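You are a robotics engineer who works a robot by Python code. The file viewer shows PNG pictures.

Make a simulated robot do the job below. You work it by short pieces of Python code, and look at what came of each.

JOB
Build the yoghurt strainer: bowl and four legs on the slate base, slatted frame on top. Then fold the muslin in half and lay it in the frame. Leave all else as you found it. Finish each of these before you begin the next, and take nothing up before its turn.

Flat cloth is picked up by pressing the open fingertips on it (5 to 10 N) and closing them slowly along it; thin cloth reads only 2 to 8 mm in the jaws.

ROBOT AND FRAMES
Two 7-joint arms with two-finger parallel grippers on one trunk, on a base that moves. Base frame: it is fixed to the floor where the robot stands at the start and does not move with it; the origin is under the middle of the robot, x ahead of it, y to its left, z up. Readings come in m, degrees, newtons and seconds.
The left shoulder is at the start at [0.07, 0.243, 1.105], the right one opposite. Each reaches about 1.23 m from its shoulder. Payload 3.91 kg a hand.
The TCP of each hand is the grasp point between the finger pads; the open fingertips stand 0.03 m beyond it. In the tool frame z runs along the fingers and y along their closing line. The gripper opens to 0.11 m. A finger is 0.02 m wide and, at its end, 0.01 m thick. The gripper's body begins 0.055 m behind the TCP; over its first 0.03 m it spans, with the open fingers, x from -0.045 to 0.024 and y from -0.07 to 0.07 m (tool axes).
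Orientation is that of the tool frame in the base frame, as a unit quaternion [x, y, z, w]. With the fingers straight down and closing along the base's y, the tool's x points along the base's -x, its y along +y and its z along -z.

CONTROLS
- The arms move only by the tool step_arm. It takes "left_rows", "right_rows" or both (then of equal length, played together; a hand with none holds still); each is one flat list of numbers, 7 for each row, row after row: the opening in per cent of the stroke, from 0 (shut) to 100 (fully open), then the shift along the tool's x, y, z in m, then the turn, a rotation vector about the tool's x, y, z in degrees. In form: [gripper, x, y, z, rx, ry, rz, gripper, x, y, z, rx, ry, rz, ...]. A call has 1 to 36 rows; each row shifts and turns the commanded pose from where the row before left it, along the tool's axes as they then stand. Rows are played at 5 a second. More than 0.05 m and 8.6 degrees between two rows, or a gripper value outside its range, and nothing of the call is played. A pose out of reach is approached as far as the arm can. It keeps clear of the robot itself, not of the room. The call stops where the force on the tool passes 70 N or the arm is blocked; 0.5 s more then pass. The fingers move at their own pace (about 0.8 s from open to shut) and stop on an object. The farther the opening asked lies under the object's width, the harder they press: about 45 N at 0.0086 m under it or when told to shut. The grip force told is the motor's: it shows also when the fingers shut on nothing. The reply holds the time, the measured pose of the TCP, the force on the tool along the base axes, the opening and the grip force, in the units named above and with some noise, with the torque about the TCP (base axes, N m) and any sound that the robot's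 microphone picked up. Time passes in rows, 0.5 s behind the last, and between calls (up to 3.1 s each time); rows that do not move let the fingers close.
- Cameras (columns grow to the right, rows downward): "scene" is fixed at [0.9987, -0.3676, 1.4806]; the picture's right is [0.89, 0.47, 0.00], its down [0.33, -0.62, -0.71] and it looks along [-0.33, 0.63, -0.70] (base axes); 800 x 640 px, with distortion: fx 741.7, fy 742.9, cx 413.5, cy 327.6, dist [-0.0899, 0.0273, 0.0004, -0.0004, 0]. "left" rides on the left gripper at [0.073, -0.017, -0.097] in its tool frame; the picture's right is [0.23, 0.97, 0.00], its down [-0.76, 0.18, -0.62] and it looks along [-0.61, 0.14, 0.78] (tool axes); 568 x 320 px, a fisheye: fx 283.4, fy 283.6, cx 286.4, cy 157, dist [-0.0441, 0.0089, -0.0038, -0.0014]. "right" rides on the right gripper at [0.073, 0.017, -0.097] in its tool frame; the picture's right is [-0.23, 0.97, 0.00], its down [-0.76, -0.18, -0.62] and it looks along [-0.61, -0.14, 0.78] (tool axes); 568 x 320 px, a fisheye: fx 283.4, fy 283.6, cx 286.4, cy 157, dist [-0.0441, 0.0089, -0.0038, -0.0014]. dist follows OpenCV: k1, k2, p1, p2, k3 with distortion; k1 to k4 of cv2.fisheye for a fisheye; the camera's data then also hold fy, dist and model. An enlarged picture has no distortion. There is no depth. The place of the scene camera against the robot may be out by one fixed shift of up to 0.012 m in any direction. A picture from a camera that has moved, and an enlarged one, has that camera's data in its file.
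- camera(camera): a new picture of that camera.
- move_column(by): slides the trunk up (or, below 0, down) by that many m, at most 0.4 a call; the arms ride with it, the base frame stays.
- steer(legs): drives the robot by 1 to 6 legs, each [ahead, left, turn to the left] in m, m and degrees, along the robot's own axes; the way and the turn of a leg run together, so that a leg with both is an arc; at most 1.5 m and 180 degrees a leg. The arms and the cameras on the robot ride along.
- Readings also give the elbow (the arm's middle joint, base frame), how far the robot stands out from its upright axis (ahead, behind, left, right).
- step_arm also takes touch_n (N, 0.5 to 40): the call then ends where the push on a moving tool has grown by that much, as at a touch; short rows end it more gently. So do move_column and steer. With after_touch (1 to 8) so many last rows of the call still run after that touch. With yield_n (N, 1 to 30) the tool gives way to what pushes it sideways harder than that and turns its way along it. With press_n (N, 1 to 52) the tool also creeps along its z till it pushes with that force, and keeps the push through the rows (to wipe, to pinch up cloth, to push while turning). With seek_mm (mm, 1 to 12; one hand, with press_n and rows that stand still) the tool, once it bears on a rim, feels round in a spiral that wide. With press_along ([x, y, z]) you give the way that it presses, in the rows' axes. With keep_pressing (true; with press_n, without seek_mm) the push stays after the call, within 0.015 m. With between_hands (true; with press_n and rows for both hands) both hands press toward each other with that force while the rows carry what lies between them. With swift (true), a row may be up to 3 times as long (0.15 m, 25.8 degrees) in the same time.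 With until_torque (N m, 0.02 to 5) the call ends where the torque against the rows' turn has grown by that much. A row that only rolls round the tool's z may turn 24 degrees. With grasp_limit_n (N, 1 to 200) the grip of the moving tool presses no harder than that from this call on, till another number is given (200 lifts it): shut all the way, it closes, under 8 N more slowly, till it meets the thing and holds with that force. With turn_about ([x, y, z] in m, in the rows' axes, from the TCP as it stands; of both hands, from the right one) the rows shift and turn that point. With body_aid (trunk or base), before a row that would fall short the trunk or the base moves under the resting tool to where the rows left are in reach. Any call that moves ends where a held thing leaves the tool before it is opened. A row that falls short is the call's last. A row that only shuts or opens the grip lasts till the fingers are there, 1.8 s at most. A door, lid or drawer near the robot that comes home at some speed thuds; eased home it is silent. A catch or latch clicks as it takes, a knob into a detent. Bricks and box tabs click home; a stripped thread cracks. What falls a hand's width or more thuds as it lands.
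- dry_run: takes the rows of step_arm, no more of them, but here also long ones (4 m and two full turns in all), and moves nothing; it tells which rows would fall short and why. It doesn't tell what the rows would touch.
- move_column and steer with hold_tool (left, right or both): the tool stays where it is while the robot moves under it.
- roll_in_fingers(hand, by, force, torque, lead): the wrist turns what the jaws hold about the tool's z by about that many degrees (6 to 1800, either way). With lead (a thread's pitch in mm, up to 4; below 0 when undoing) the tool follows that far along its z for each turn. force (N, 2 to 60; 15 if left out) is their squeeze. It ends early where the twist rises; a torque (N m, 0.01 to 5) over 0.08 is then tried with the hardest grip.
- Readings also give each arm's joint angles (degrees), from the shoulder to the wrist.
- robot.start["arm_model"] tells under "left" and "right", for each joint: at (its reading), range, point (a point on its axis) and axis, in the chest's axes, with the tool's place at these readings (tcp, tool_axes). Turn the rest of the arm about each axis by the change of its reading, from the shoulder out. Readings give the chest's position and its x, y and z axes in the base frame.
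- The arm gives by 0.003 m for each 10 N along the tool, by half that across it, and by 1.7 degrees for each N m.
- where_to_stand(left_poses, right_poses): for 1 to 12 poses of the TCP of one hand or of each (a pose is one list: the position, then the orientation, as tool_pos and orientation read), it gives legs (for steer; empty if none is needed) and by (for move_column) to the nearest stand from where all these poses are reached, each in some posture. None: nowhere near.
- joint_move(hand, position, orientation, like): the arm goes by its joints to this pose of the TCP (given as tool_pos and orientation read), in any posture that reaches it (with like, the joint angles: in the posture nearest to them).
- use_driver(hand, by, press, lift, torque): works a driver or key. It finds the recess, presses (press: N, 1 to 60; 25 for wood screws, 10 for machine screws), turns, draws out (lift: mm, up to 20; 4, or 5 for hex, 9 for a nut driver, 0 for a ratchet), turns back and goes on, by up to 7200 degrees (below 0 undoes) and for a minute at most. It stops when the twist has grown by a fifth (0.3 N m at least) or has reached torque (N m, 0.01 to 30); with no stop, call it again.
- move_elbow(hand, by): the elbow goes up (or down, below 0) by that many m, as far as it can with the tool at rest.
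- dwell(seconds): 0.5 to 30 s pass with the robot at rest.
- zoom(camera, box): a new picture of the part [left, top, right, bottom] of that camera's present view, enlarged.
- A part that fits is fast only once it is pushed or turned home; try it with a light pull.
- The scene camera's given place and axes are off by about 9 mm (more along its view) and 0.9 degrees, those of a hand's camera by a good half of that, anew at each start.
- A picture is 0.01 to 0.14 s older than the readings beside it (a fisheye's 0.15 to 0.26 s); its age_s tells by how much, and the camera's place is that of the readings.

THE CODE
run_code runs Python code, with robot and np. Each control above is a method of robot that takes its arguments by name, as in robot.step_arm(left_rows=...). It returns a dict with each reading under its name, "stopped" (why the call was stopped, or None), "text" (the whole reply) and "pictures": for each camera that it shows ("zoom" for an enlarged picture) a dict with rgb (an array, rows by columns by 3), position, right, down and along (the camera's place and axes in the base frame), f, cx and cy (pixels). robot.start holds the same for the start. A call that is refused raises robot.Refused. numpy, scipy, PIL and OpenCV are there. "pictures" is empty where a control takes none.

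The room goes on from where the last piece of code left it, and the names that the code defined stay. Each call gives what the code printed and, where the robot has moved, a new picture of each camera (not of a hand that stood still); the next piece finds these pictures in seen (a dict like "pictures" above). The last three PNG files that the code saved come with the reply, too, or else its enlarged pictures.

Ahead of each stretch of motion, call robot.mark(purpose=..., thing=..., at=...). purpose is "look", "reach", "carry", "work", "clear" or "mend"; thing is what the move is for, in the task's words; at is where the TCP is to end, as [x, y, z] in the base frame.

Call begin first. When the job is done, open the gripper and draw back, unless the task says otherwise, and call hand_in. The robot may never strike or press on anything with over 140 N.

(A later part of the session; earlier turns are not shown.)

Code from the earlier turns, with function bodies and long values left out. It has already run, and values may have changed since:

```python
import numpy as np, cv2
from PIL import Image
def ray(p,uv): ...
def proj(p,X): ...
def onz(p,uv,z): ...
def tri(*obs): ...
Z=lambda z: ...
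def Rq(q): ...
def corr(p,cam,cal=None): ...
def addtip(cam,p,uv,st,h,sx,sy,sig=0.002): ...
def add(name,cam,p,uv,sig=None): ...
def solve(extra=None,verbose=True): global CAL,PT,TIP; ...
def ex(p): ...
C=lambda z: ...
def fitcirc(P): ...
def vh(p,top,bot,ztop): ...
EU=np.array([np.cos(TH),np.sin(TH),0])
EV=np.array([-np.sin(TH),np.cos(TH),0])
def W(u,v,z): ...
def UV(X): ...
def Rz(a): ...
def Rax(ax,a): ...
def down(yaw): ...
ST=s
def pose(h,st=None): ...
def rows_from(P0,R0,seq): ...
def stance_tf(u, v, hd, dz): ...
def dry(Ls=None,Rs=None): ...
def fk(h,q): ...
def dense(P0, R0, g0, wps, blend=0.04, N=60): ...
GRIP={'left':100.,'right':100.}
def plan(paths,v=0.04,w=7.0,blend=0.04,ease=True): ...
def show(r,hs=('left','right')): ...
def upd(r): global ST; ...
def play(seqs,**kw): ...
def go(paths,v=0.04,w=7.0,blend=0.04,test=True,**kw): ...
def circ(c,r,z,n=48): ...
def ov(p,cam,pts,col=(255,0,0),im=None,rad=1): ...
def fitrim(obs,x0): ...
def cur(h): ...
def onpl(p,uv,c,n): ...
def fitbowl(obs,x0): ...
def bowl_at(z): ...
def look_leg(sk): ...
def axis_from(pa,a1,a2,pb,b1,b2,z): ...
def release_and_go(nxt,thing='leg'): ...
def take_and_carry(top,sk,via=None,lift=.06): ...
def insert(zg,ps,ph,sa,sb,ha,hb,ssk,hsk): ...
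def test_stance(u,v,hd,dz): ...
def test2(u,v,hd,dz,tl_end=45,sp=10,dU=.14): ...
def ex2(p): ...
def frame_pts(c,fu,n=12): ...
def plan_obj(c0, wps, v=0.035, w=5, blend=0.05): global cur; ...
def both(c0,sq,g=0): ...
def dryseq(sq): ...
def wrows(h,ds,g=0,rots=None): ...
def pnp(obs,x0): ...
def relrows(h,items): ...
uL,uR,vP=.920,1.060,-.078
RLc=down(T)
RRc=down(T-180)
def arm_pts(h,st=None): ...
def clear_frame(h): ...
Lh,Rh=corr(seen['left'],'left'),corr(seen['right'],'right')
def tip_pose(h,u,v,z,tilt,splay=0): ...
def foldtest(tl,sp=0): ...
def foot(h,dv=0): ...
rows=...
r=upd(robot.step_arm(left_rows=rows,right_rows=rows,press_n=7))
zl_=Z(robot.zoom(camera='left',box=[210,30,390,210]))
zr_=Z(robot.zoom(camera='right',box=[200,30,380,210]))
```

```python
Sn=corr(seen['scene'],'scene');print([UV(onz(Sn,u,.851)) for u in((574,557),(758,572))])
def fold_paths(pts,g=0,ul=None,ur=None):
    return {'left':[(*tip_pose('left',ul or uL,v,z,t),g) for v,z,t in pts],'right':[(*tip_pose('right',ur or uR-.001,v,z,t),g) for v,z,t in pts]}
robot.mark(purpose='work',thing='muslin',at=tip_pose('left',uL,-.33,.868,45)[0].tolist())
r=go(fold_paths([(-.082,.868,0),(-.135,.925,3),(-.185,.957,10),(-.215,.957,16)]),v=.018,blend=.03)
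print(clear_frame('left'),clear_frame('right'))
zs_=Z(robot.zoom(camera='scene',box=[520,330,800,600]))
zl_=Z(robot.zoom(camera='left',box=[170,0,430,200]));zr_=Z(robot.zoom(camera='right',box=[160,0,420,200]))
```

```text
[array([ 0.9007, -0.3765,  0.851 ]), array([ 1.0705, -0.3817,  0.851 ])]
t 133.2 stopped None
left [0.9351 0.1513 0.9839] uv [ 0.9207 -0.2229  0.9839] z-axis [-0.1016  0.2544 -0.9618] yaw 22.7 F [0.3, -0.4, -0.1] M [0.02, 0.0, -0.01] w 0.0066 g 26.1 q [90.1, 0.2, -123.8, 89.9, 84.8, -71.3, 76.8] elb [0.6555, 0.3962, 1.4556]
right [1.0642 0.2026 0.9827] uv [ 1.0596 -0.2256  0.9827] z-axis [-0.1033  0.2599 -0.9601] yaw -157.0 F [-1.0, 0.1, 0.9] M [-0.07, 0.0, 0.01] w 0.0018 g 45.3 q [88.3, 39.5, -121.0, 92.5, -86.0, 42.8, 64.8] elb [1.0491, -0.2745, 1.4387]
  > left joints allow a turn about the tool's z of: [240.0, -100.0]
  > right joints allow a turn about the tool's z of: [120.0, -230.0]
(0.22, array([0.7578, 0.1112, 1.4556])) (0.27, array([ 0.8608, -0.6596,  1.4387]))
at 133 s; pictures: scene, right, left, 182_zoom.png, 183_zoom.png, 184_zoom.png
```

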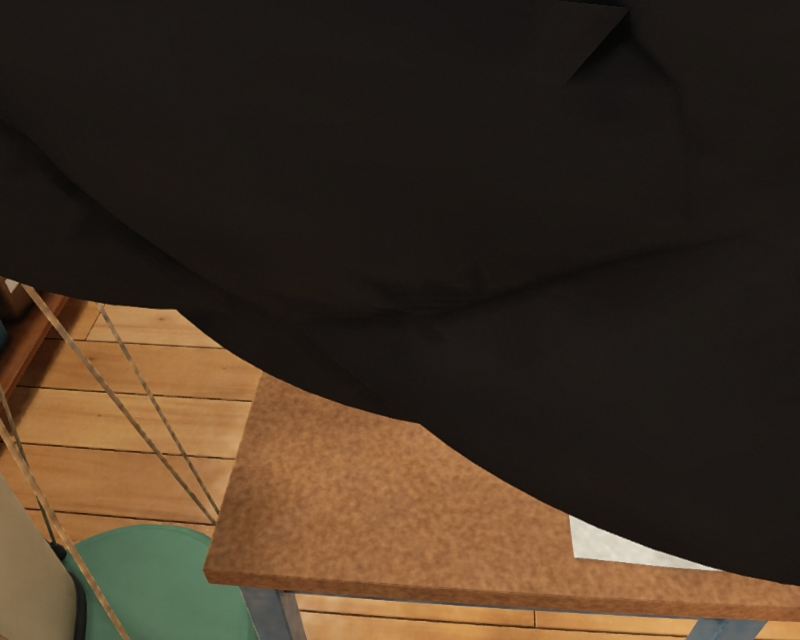

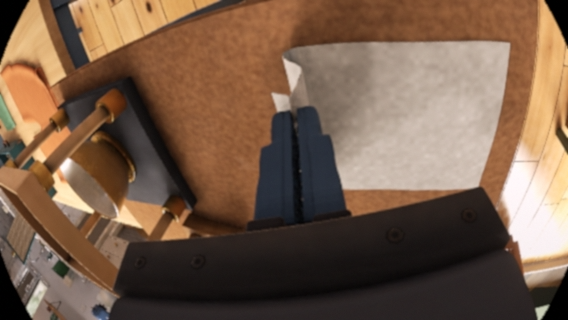

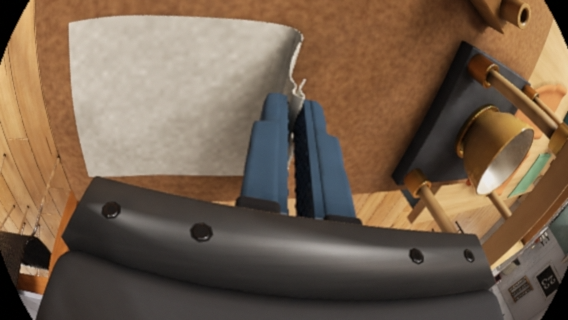

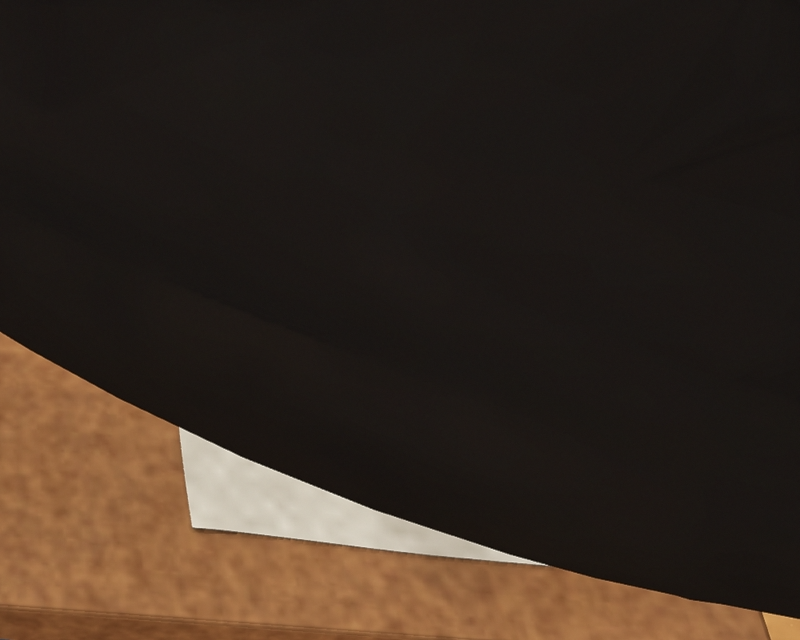

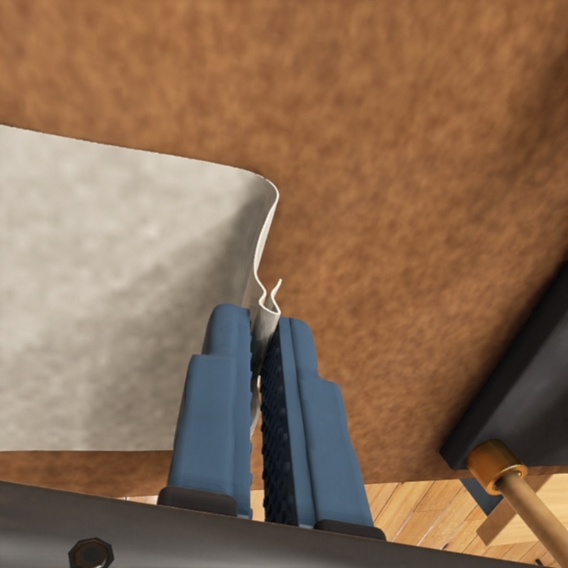

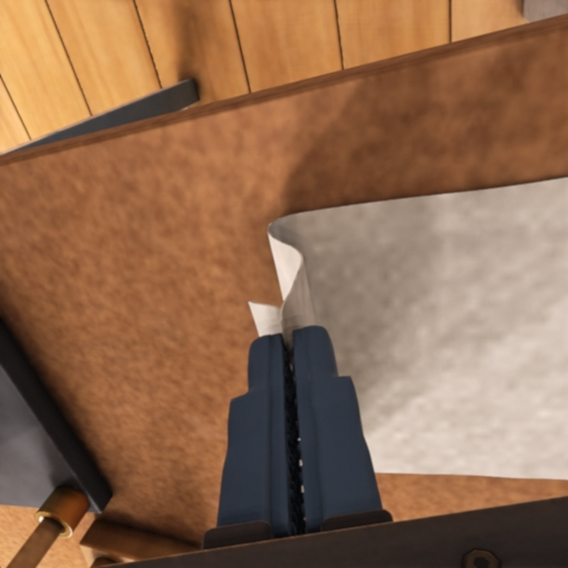

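```python
Lh,Rh=corr(seen['left'],'left'),corr(seen['right'],'right')
print('far edge: left cam',UV(onz(Lh,(69,23),.851)),UV(onz(Lh,(87,176),.851)),'right cam',UV(onz(Rh,(510,42),.851)),'scene',UV(onz(corr(zs_,'scene'),(192,527),.851)))
print('bend',UV(onz(Lh,(300,32),.858)),UV(onz(Rh,(284,54),.858)))
robot.mark(purpose='work',thing='muslin',at=tip_pose('right',uR,-.335,.868,45)[0].tolist())
r=upd(robot.move_elbow(hand='right',by=-0.1));show(r)
for tl in(45,52):
    sq=plan(fold_paths([(-.28,.925,tl*.7),(-.338,.868,tl)]),v=.018,blend=.03);print(tl,dryseq(sq))
```

```text
far edge: left cam [ 0.9011 -0.3747  0.851 ] [ 1.0685 -0.384   0.851 ] right cam [ 1.0728 -0.3814  0.851 ] scene [ 0.901  -0.3769  0.851 ]
bend [ 0.901  -0.1835  0.858 ] [ 1.0687 -0.1828  0.858 ]
t 135.0 stopped None
left [0.9354 0.1514 0.9839] uv [ 0.921  -0.2229  0.9839] z-axis [-0.1016  0.2544 -0.9618] yaw 22.7 F [0.4, 1.4, -0.2] M [0.03, 0.01, 0.01] w 0.0066 g 26.1 q [90.4, 0.3, -123.7, 90.0, 85.0, -71.4, 76.8] elb [0.6557, 0.4026, 1.452]
right [1.0639 0.2028 0.9829] uv [ 1.0594 -0.2253  0.9829] z-axis [-0.1033  0.2599 -0.9601] yaw -157.0 F [0.8, -0.1, 0.6] M [0.0, 0.02, -0.03] w 0.0018 g 45.0 q [72.0, 43.7, -96.3, 92.6, -98.0, 57.0, 64.2] elb [1.0348, -0.3237, 1.3368]
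45 every row is in reach
52 every row is in reach
at 135 s; pictures: scene
```

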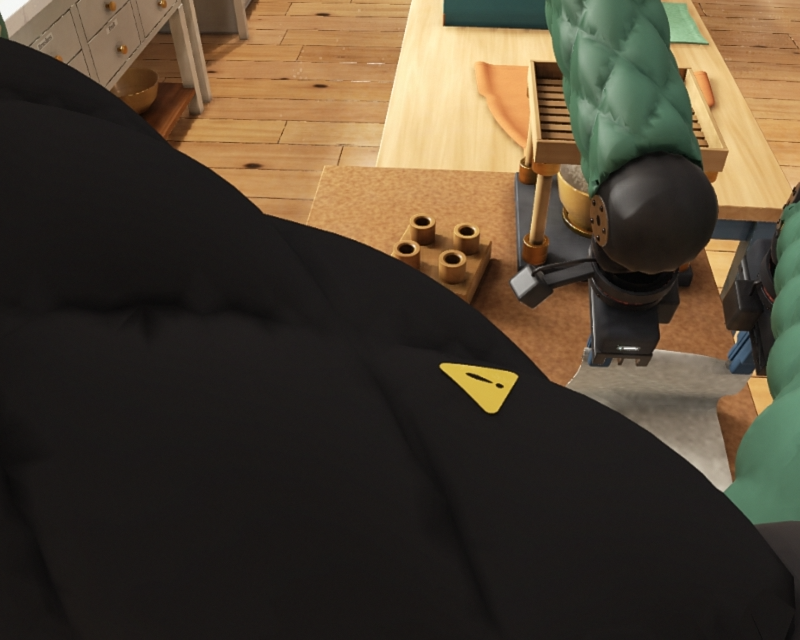

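```python
paths={'left':[(*tip_pose('left',.919,-.278,.925,35),0),(*tip_pose('left',.917,-.335,.869,50),0)],
       'right':[(*tip_pose('right',1.058,-.283,.925,35),0),(*tip_pose('right',1.056,-.342,.869,50),0)]}
r=go(paths,v=.018,w=5,blend=.03)
for h in('left','right'):P,R=pose(h);print(h,'tip',UV(P+R[:,2]*.03),UV(ST[h+'_elbow']))
zl_=Z(robot.zoom(camera='left',box=[170,0,430,200]));zr_=Z(robot.zoom(camera='right',box=[160,0,420,200]))
```

```text
t 138.7 stopped None
left [0.9823 0.025  0.8896] uv [ 0.9152 -0.3576  0.8896] z-axis [-0.2993  0.7053 -0.6426] yaw 22.3 F [1.0, -0.1, 0.1] M [-0.06, -0.03, -0.01] w 0.0017 g 45.6 q [68.0, -22.2, -121.5, 55.5, 68.2, -107.5, 71.5] elb [0.7049, 0.1777, 1.2669]
right [1.1137 0.0732 0.8895] uv [ 1.055  -0.3641  0.8895] z-axis [-0.3007  0.7033 -0.6442] yaw -157.4 F [-0.7, -0.8, -0.3] M [-0.04, 0.01, 0.02] w 0.0019 g 45.1 q [46.4, 54.7, -76.1, 83.8, -57.6, 39.6, 9.9] elb [0.9703, -0.4667, 1.2393]
  > left joints allow a turn about the tool's z of: [240.0, -100.0]
  > right joints allow a turn about the tool's z of: [220.0, -180.0]
left tip [ 0.9152 -0.3346  0.8703] [ 0.7187 -0.1093  1.2669]
right tip [ 1.0549 -0.3412  0.8702] [ 0.7136 -0.8062  1.2393]
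at 139 s; pictures: scene, right, left, 192_zoom.png, 193_zoom.png
```

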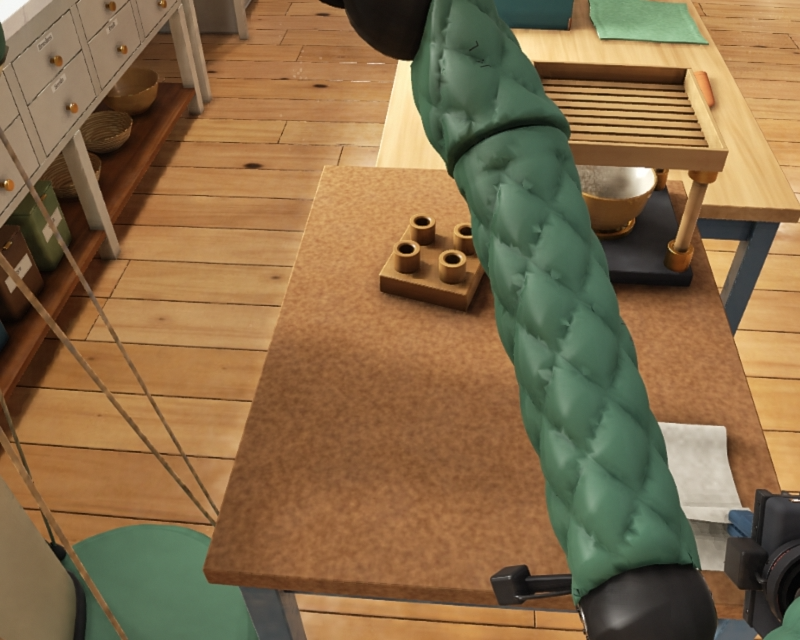

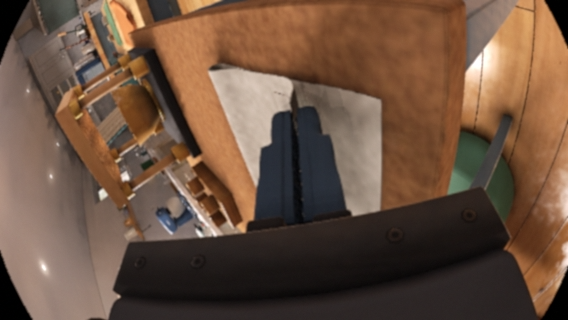

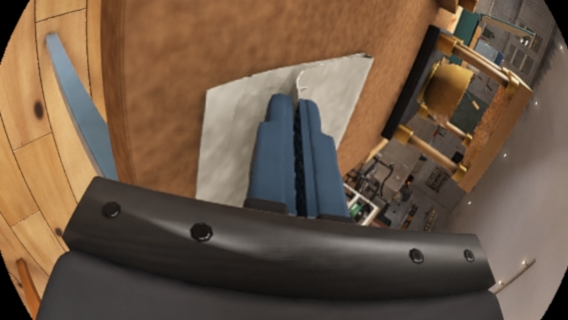

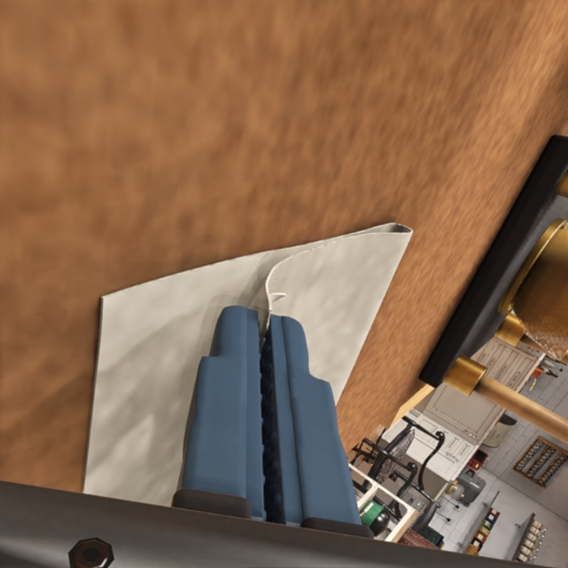

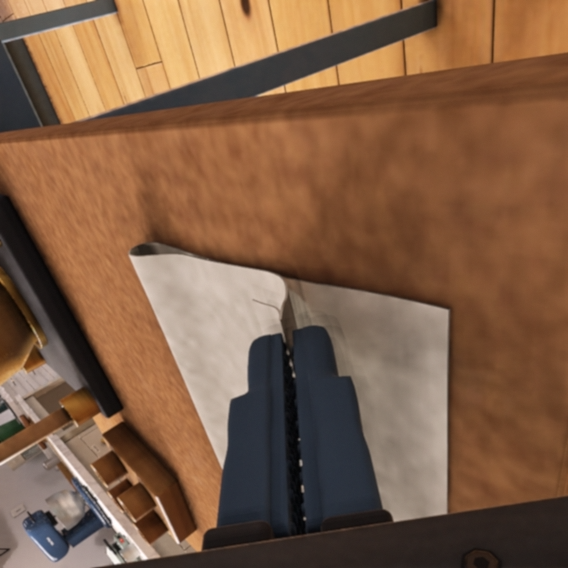

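```python
cl,cr=corr(zl_,'left'),corr(zr_,'right');Sn=corr(seen['scene'],'scene')
print('fold L',UV(onz(cl,(412,231),.856)),'corner L',UV(onz(cl,(102,297),.852)))
print('fold R',UV(onz(cr,(130,252),.856)),'corner R',UV(onz(cr,(449,309),.852)))
zs_=Z(robot.zoom(camera='scene',box=[650,400,790,590]))
zl2_=Z(robot.zoom(camera='left',box=[260,40,380,160]));zr2_=Z(robot.zoom(camera='right',box=[200,40,320,160]))
print('fold scene',UV(onz(Sn,(726,427),.858)),UV(onz(Sn,(662,422),.858)))
```

```text
fold L [ 0.9016 -0.2061  0.856 ] corner L [ 0.8991 -0.3785  0.852 ]
fold R [ 1.0647 -0.206   0.856 ] corner R [ 1.0719 -0.3826  0.852 ]
fold scene [ 1.073  -0.2178  0.858 ] [ 1.0047 -0.2156  0.858 ]
at 139 s; pictures: 195_zoom.png, 196_zoom.png, 197_zoom.png
```

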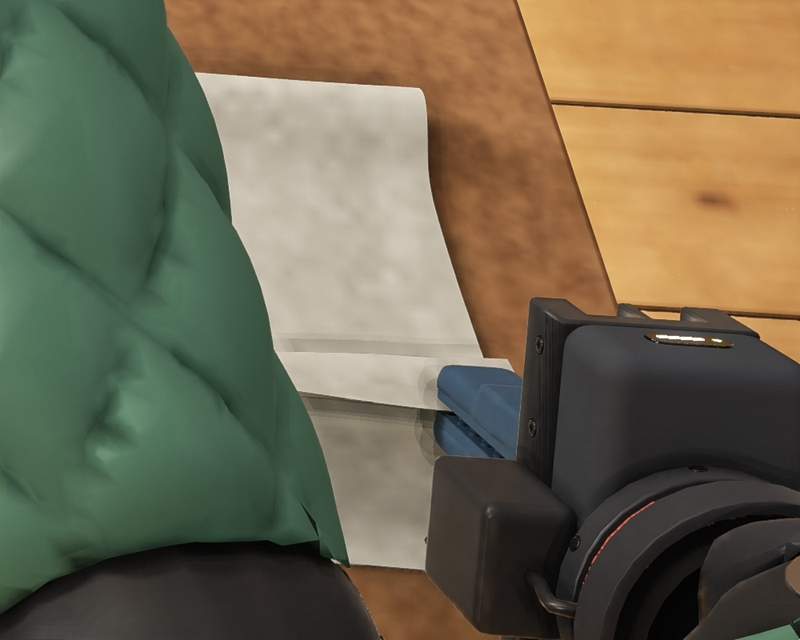

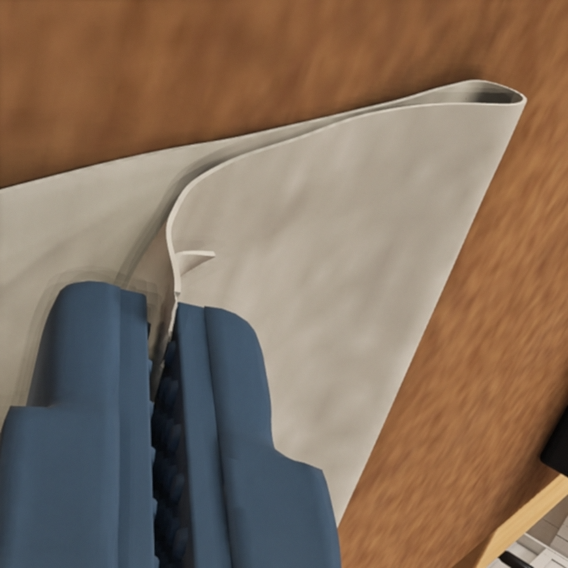

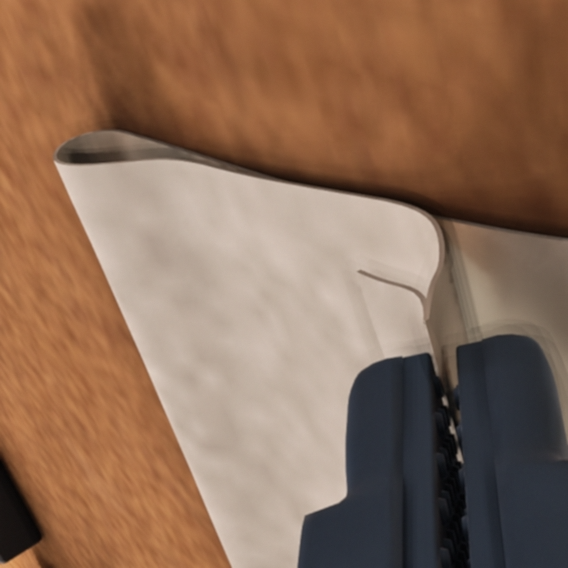

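```python
def seqs_from(items):
    return {'left':[(*tip_pose('left',.916,-.3346+dv,z,t),g) for dv,z,t,g in items],'right':[(*tip_pose('right',1.0555,-.3412+dv,z,t),g) for dv,z,t,g in items]}
items=[(-.003,.869,49,0),(-.007,.868,48,0),(-.007,.868,48,7),(-.007,.868,48,7)]
for k in range(1,9): items.append((-.007-.006*k,.868,48-2.0*k,7))
items+=[(-.061,.873,29,12),(-.064,.888,26,20),(-.062,.91,22,28),(-.058,.93,18,32),(-.055,.94,16,32)]
sq=seqs_from(items);tx=dryseq(sq);print(tx)
robot.mark(purpose='clear',thing='muslin',at=sq['left'][-1][0].tolist())
if 'every row' in tx:
    r=play(sq)
    zl_=Z(robot.zoom(camera='left',box=[230,0,490,200]));zr_=Z(robot.zoom(camera='right',box=[100,0,360,200]))
```

```text
every row is in reach
t 143.4 stopped None
left [ 0.9993 -0.0122  0.9662] uv [ 0.9165 -0.3985  0.9662] z-axis [-0.1041  0.2557 -0.9611] yaw 22.9 F [0.5, -0.2, 0.4] M [0.0, -0.01, 0.03] w 0.0349 g 0.0 q [72.2, -10.4, -105.4, 75.2, 70.8, -89.5, 75.5] elb [0.6847, 0.2901, 1.3002]
right [1.1283 0.0368 0.9707] uv [ 1.0544 -0.4033  0.9707] z-axis [-0.1067  0.2594 -0.9599] yaw -157.3 F [0.3, -0.5, -0.6] M [0.01, 0.04, 0.01] w 0.0352 g 0.0 q [66.5, 58.4, -92.0, 95.8, -95.2, 56.3, 51.1] elb [1.0102, -0.4622, 1.3475]
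  > left joints allow a turn about the tool's z of: [240.0, -120.0]
  > right joints allow a turn about the tool's z of: [120.0, -220.0]
at 143 s; pictures: scene, right, left, 200_zoom.png, 201_zoom.png
```

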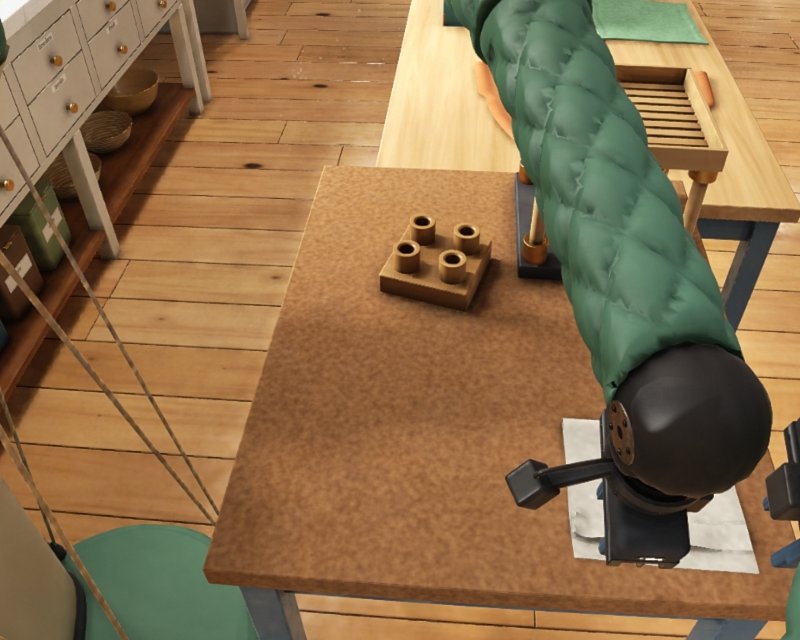

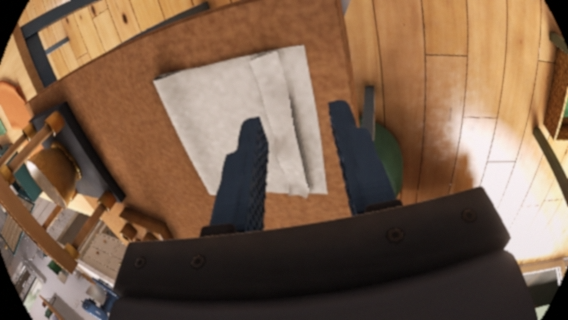

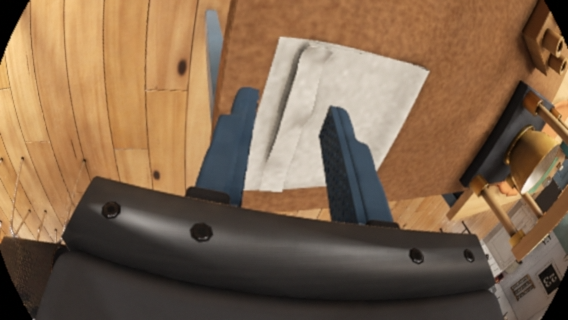

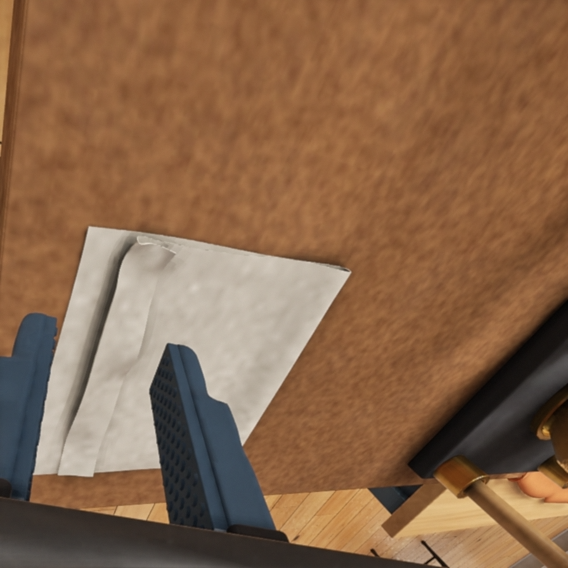

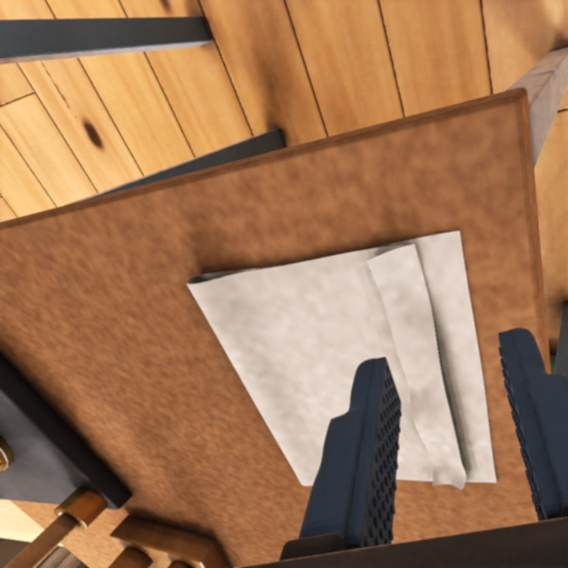

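```python
za_=Z(robot.zoom(camera='left',box=[270,20,350,100]));zb_=Z(robot.zoom(camera='right',box=[235,30,315,110]))
zs_=Z(robot.zoom(camera='scene',box=[555,500,675,590]))
cl,cr=corr(zl_,'left'),corr(zr_,'right')
for n,p,u,z in[('L apex',cl,(137,238),.858),('L edge',cl,(176,254),.858),('L corner',cl,(89,227),.851),('L fold',cl,(351,270),.854),('R apex',cr,(415,244),.857),('R edge',cr,(367,261),.857),('R corner',cr,(460,231),.851),('R fold',cr,(187,284),.854)]:print(n,UV(onz(p,u,z)))
for n,a,b in[('L apex',(137,238),(465,486)),('L edge',(176,254),(433,484)),('L corner',(89,227),(496,482)),('L fold',(351,270),(301,484)),('R apex',(59,474),(415,244)),('R edge',(94,477),(367,261))]:
    X,e=tri((cl,a),(cr,b));print(n,UV(X),e)
```

```text
L apex [ 0.9015 -0.3559  0.858 ]
L edge [ 0.9058 -0.3331  0.858 ]
L corner [ 0.9022 -0.3777  0.851 ]
L fold [ 0.9004 -0.2149  0.854 ]
R apex [ 1.0702 -0.3601  0.857 ]
R edge [ 1.0656 -0.3332  0.857 ]
R corner [ 1.0712 -0.3809  0.851 ]
R fold [ 1.0663 -0.2118  0.854 ]
L apex [ 0.9024 -0.3534  0.855 ] [0.001, 0.001]
L edge [ 0.9061 -0.3316  0.8577] [0.0012, 0.0012]
L corner [ 0.9026 -0.3754  0.85  ] [0.0018, 0.0018]
L fold [ 0.8996 -0.2175  0.8581] [0.0014, 0.0014]
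R apex [ 1.0695 -0.3604  0.8539] [0.0014, 0.0014]
R edge [ 1.067  -0.3365  0.8606] [0.0013, 0.0013]
at 143 s; pictures: 203_zoom.png, 204_zoom.png, 205_zoom.png
```

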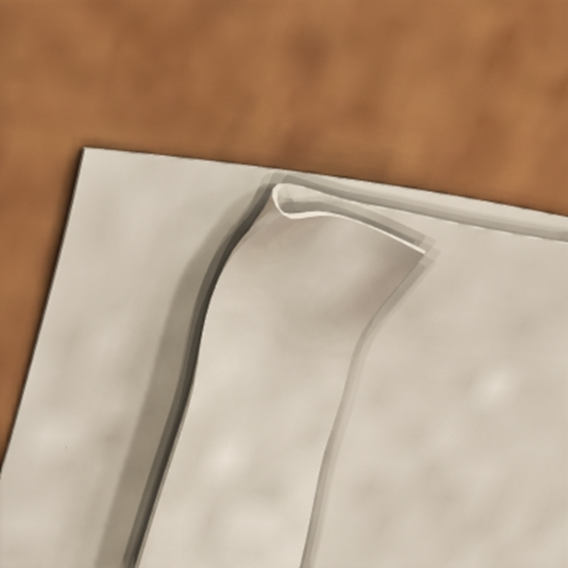

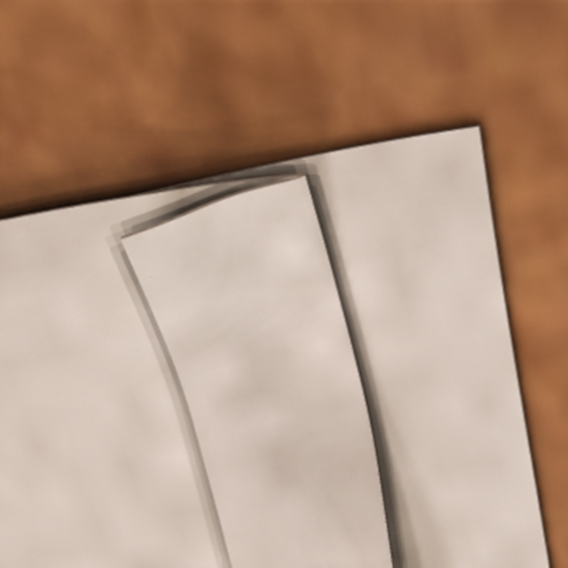

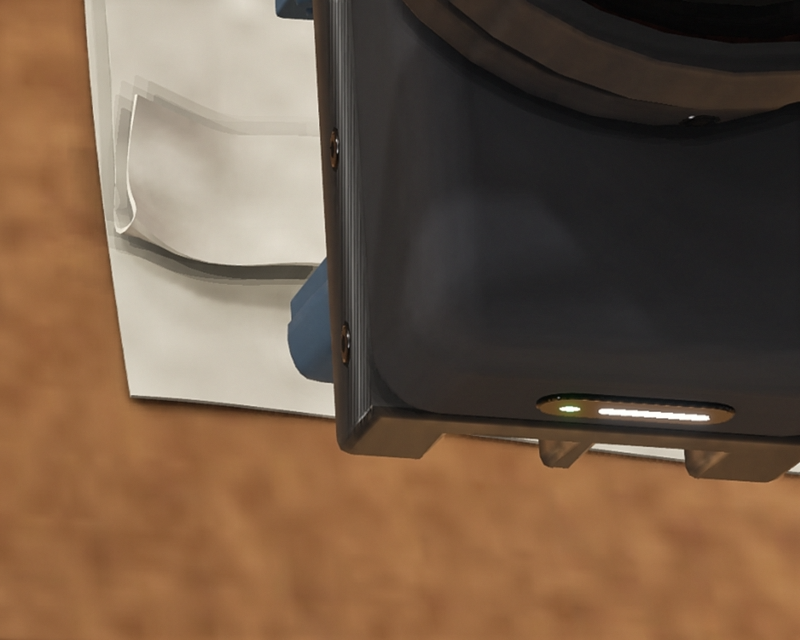

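```python
robot.mark(purpose='mend',thing='muslin',at=W(.916,-.346,.885).tolist())
paths={'left':[(*tip_pose('left',.916,-.348,.89,1),46),(*tip_pose('left',.916,-.346,.857,0),46)],
       'right':[(*tip_pose('right',1.055,-.350,.89,1),46),(*tip_pose('right',1.055,-.348,.8575,0),46)]}
r=go(paths,v=.02,w=5,blend=.03)
def tips():
    for h in('left','right'):
        P,R=pose(h);w=ST[h+'_width'];a=[UV(P+R@np.array([0,sy*w/2,.03])) for sy in(-1,1)];print(h,'pad edges',a)
tips()
zl_=Z(robot.zoom(camera='left',box=[210,30,390,210]));zr_=Z(robot.zoom(camera='right',box=[200,30,380,210]))
```

```text
t 146.2 stopped None
left [0.9776 0.0349 0.8888] uv [ 0.9147 -0.3467  0.8888] z-axis [-0.0012 -0.0043 -1.    ] yaw 22.8 F [-0.1, -0.1, 0.3] M [-0.02, -0.01, -0.01] w 0.0507 g 0.0 q [65.8, -0.4, -103.5, 78.9, 67.4, -73.3, 70.4] elb [0.621, 0.3574, 1.2398]
right [1.1091 0.0857 0.8851] uv [ 1.0556 -0.3508  0.8851] z-axis [ 0.0012 -0.0059 -1.    ] yaw -157.2 F [0.5, 0.5, 0.2] M [-0.05, 0.02, -0.03] w 0.0502 g 0.1 q [67.0, 46.5, -98.9, 88.4, -107.3, 64.6, 62.6] elb [1.0215, -0.3535, 1.309]
  > left joints allow a turn about the tool's z of: [240.0, -130.0]
  > right joints allow a turn about the tool's z of: [110.0, -230.0]
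left pad edges [array([ 0.9147, -0.3721,  0.8589]), array([ 0.9146, -0.3214,  0.8587])]
right pad edges [array([ 1.0556, -0.3259,  0.855 ]), array([ 1.0556, -0.3761,  0.8552])]
at 146 s; pictures: scene, right, left, 208_zoom.png, 209_zoom.png
```

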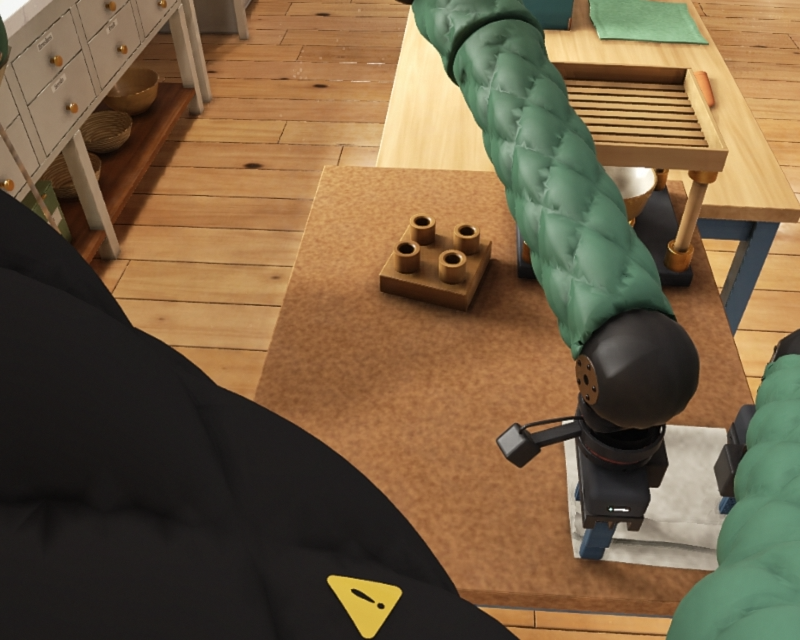

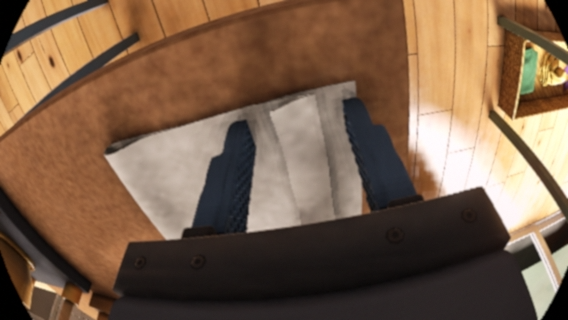

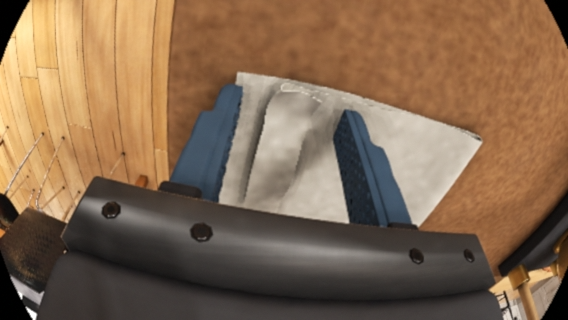

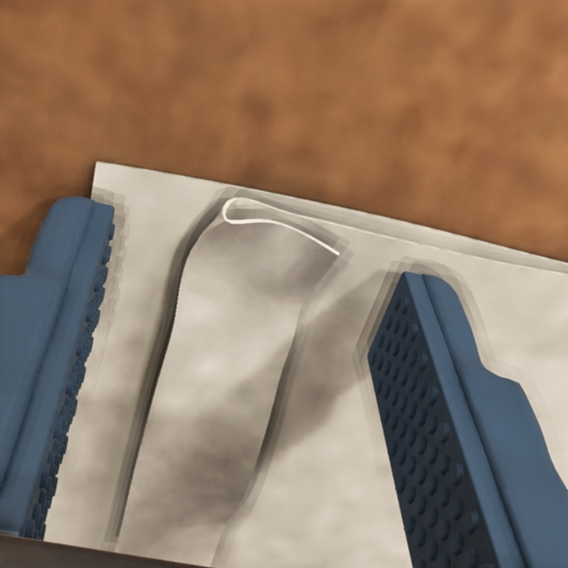

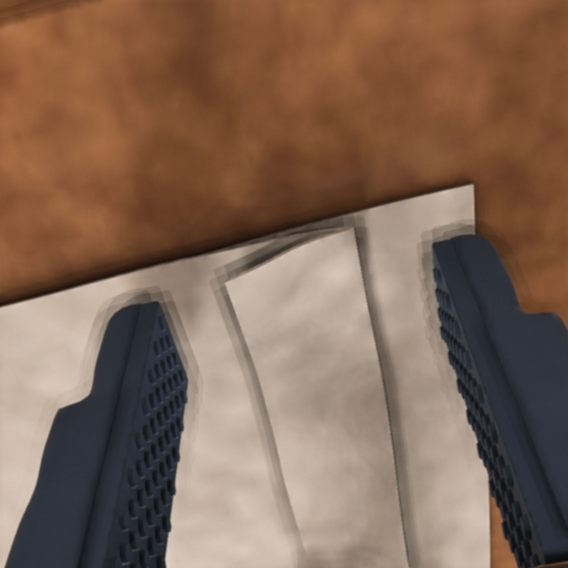

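```python
robot.mark(purpose='mend',thing='muslin',at=W(.915,-.405,.8845).tolist())
L_=[(46,W(0,-.001,-.0045))]+[(46,W(0,-.005,0))]*6
R_=[(46,W(0,0,-.0004))]+[(46,W(0,-.0048,0))]*6
r=upd(robot.step_arm(left_rows=relrows('left',L_),right_rows=relrows('right',R_)));show(r);tips()
zl_=Z(robot.zoom(camera='left',box=[230,30,410,210]));zr_=Z(robot.zoom(camera='right',box=[180,30,360,210]))
```

```text
t 148.0 stopped None
left [0.9896 0.0073 0.8844] uv [ 0.9151 -0.3768  0.8844] z-axis [-0.0016 -0.0024 -1.    ] yaw 22.8 F [-0.2, 0.9, -0.4] M [0.02, -0.02, -0.01] w 0.0507 g 0.1 q [65.3, -3.5, -103.7, 76.1, 67.5, -73.2, 70.8] elb [0.6346, 0.3335, 1.2412]
right [1.1199 0.06   0.8843] uv [ 1.0556 -0.3787  0.8843] z-axis [ 0.0012 -0.0059 -1.    ] yaw -157.2 F [0.3, -0.4, -0.3] M [0.0, -0.02, -0.02] w 0.0502 g 0.0 q [66.5, 48.8, -98.8, 88.9, -107.2, 63.9, 60.9] elb [1.021, -0.377, 1.314]
  > left joints allow a turn about the tool's z of: [240.0, -130.0]
  > right joints allow a turn about the tool's z of: [110.0, -230.0]
left pad edges [array([ 0.9151, -0.4022,  0.8544]), array([ 0.915 , -0.3515,  0.8544])]
right pad edges [array([ 1.0556, -0.3537,  0.8542]), array([ 1.0556, -0.4039,  0.8544])]
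at 148 s; pictures: scene, right, left, 212_zoom.png, 213_zoom.png
```

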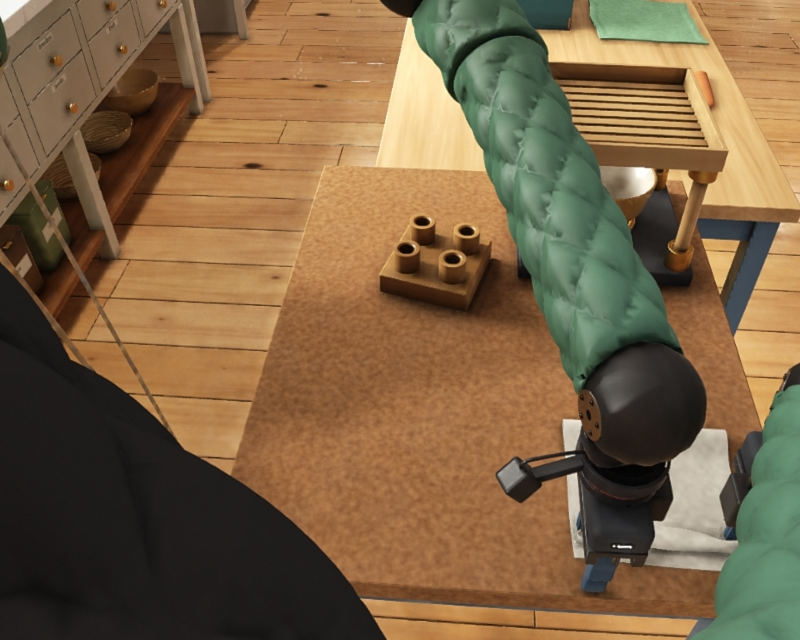

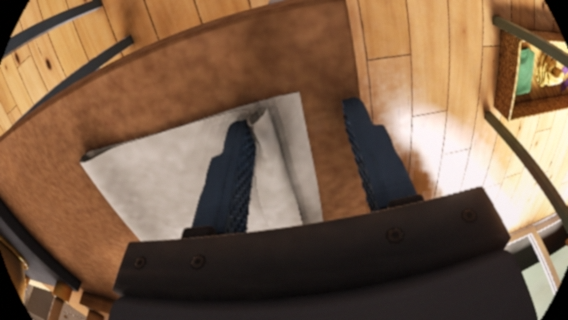

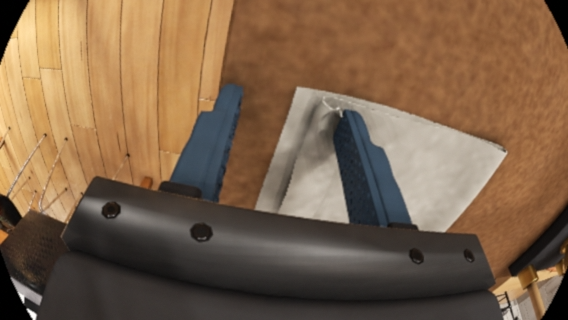

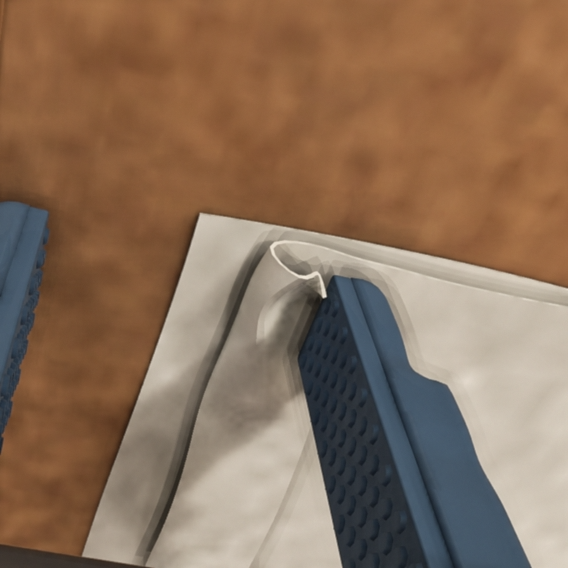

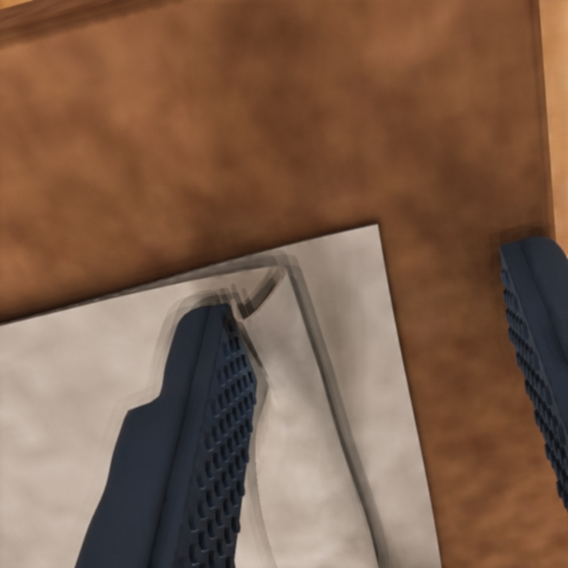

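```python
L_=[(46,W(0,-.005,0))]*4
r=upd(robot.step_arm(left_rows=relrows('left',L_),right_rows=relrows('right',L_)));show(r);tips()
zl_=Z(robot.zoom(camera='left',box=[260,40,420,200]));zr_=Z(robot.zoom(camera='right',box=[170,40,330,200]))
```

```text
t 149.2 stopped None
left [ 0.9975 -0.0111  0.8842] uv [ 0.9153 -0.3968  0.8842] z-axis [-0.0016 -0.0024 -1.    ] yaw 22.8 F [-0.2, -1.4, 1.0] M [0.03, -0.01, 0.03] w 0.0507 g 0.1 q [64.7, -5.4, -103.4, 74.3, 67.3, -73.6, 70.9] elb [0.6433, 0.3164, 1.2337]
right [1.1286 0.0407 0.8851] uv [ 1.0562 -0.3998  0.8851] z-axis [ 0.0012 -0.0059 -1.    ] yaw -157.2 F [-0.1, -0.7, -0.3] M [0.0, -0.01, 0.04] w 0.0502 g 0.0 q [66.3, 50.3, -98.6, 89.2, -107.1, 63.5, 59.6] elb [1.0199, -0.3949, 1.3171]
  > left joints allow a turn about the tool's z of: [240.0, -120.0]
  > right joints allow a turn about the tool's z of: [120.0, -230.0]
left pad edges [array([ 0.9152, -0.4222,  0.8542]), array([ 0.9152, -0.3715,  0.8542])]
right pad edges [array([ 1.0561, -0.3749,  0.855 ]), array([ 1.0562, -0.4251,  0.8552])]
at 149 s; pictures: scene, right, left, 216_zoom.png, 217_zoom.png
```

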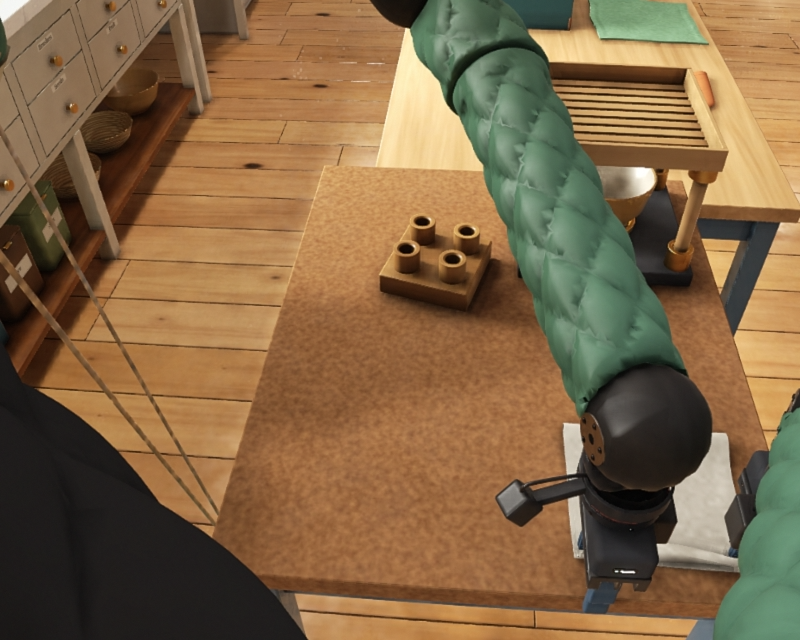

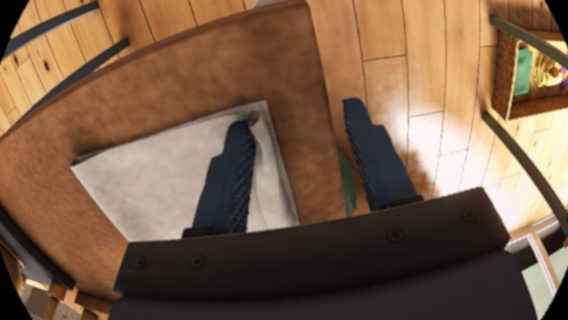

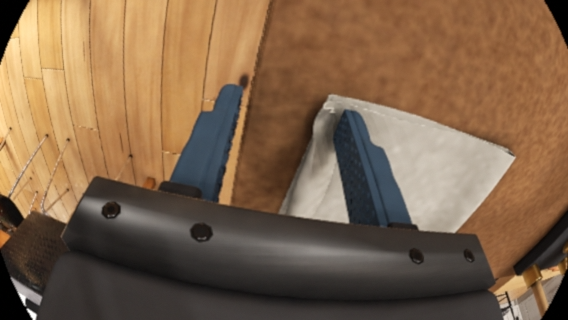

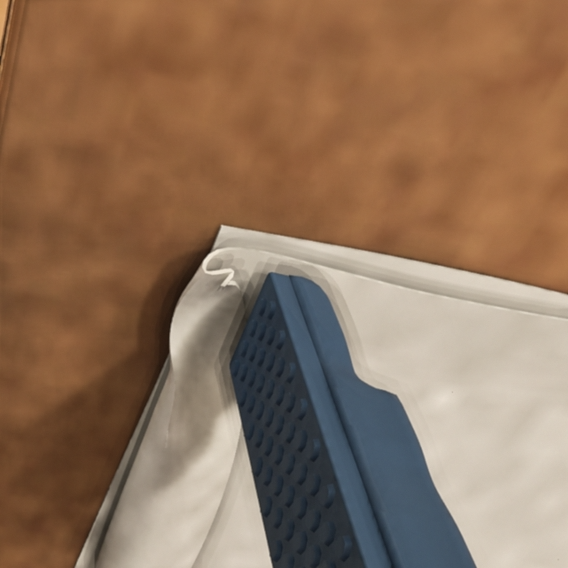

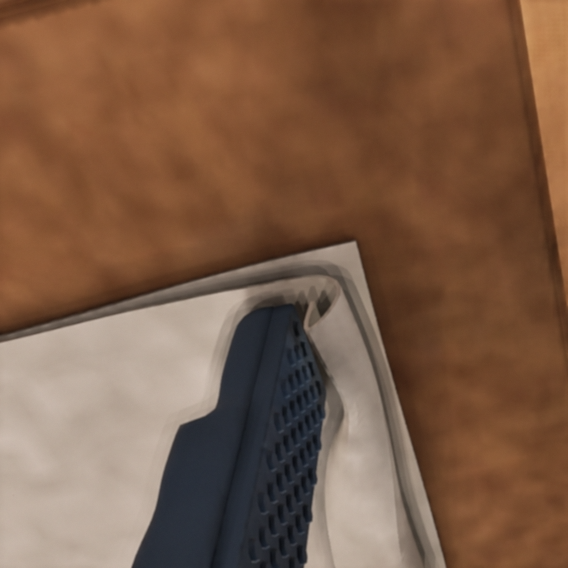

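```python
cl,cr=corr(seen['left'],'left'),corr(seen['right'],'right');Sn=corr(seen['scene'],'scene')
print('fold',UV(onz(cl,(515,154),.854)),UV(onz(cr,(71,163),.854)),UV(onz(Sn,(563,423),.858)),UV(onz(Sn,(727,433),.858)))
print('corner',UV(onz(cl,(329,94),.851)),UV(onz(cr,(267,100),.851)),UV(onz(Sn,(574,557),.851)))
za_=Z(robot.zoom(camera='left',box=[295,85,365,155]));zb_=Z(robot.zoom(camera='right',box=[225,95,295,165]))
zs_=Z(robot.zoom(camera='scene',box=[645,505,755,593]))
```

```text
fold [ 0.9001 -0.2246  0.854 ] [ 1.0664 -0.2265  0.854 ] [ 0.8985 -0.2245  0.858 ] [ 1.0723 -0.2259  0.858 ]
corner [ 0.9013 -0.381   0.851 ] [ 1.0703 -0.3861  0.851 ] [ 0.9007 -0.3765  0.851 ]
at 149 s; pictures: 219_zoom.png, 220_zoom.png, 221_zoom.png
```

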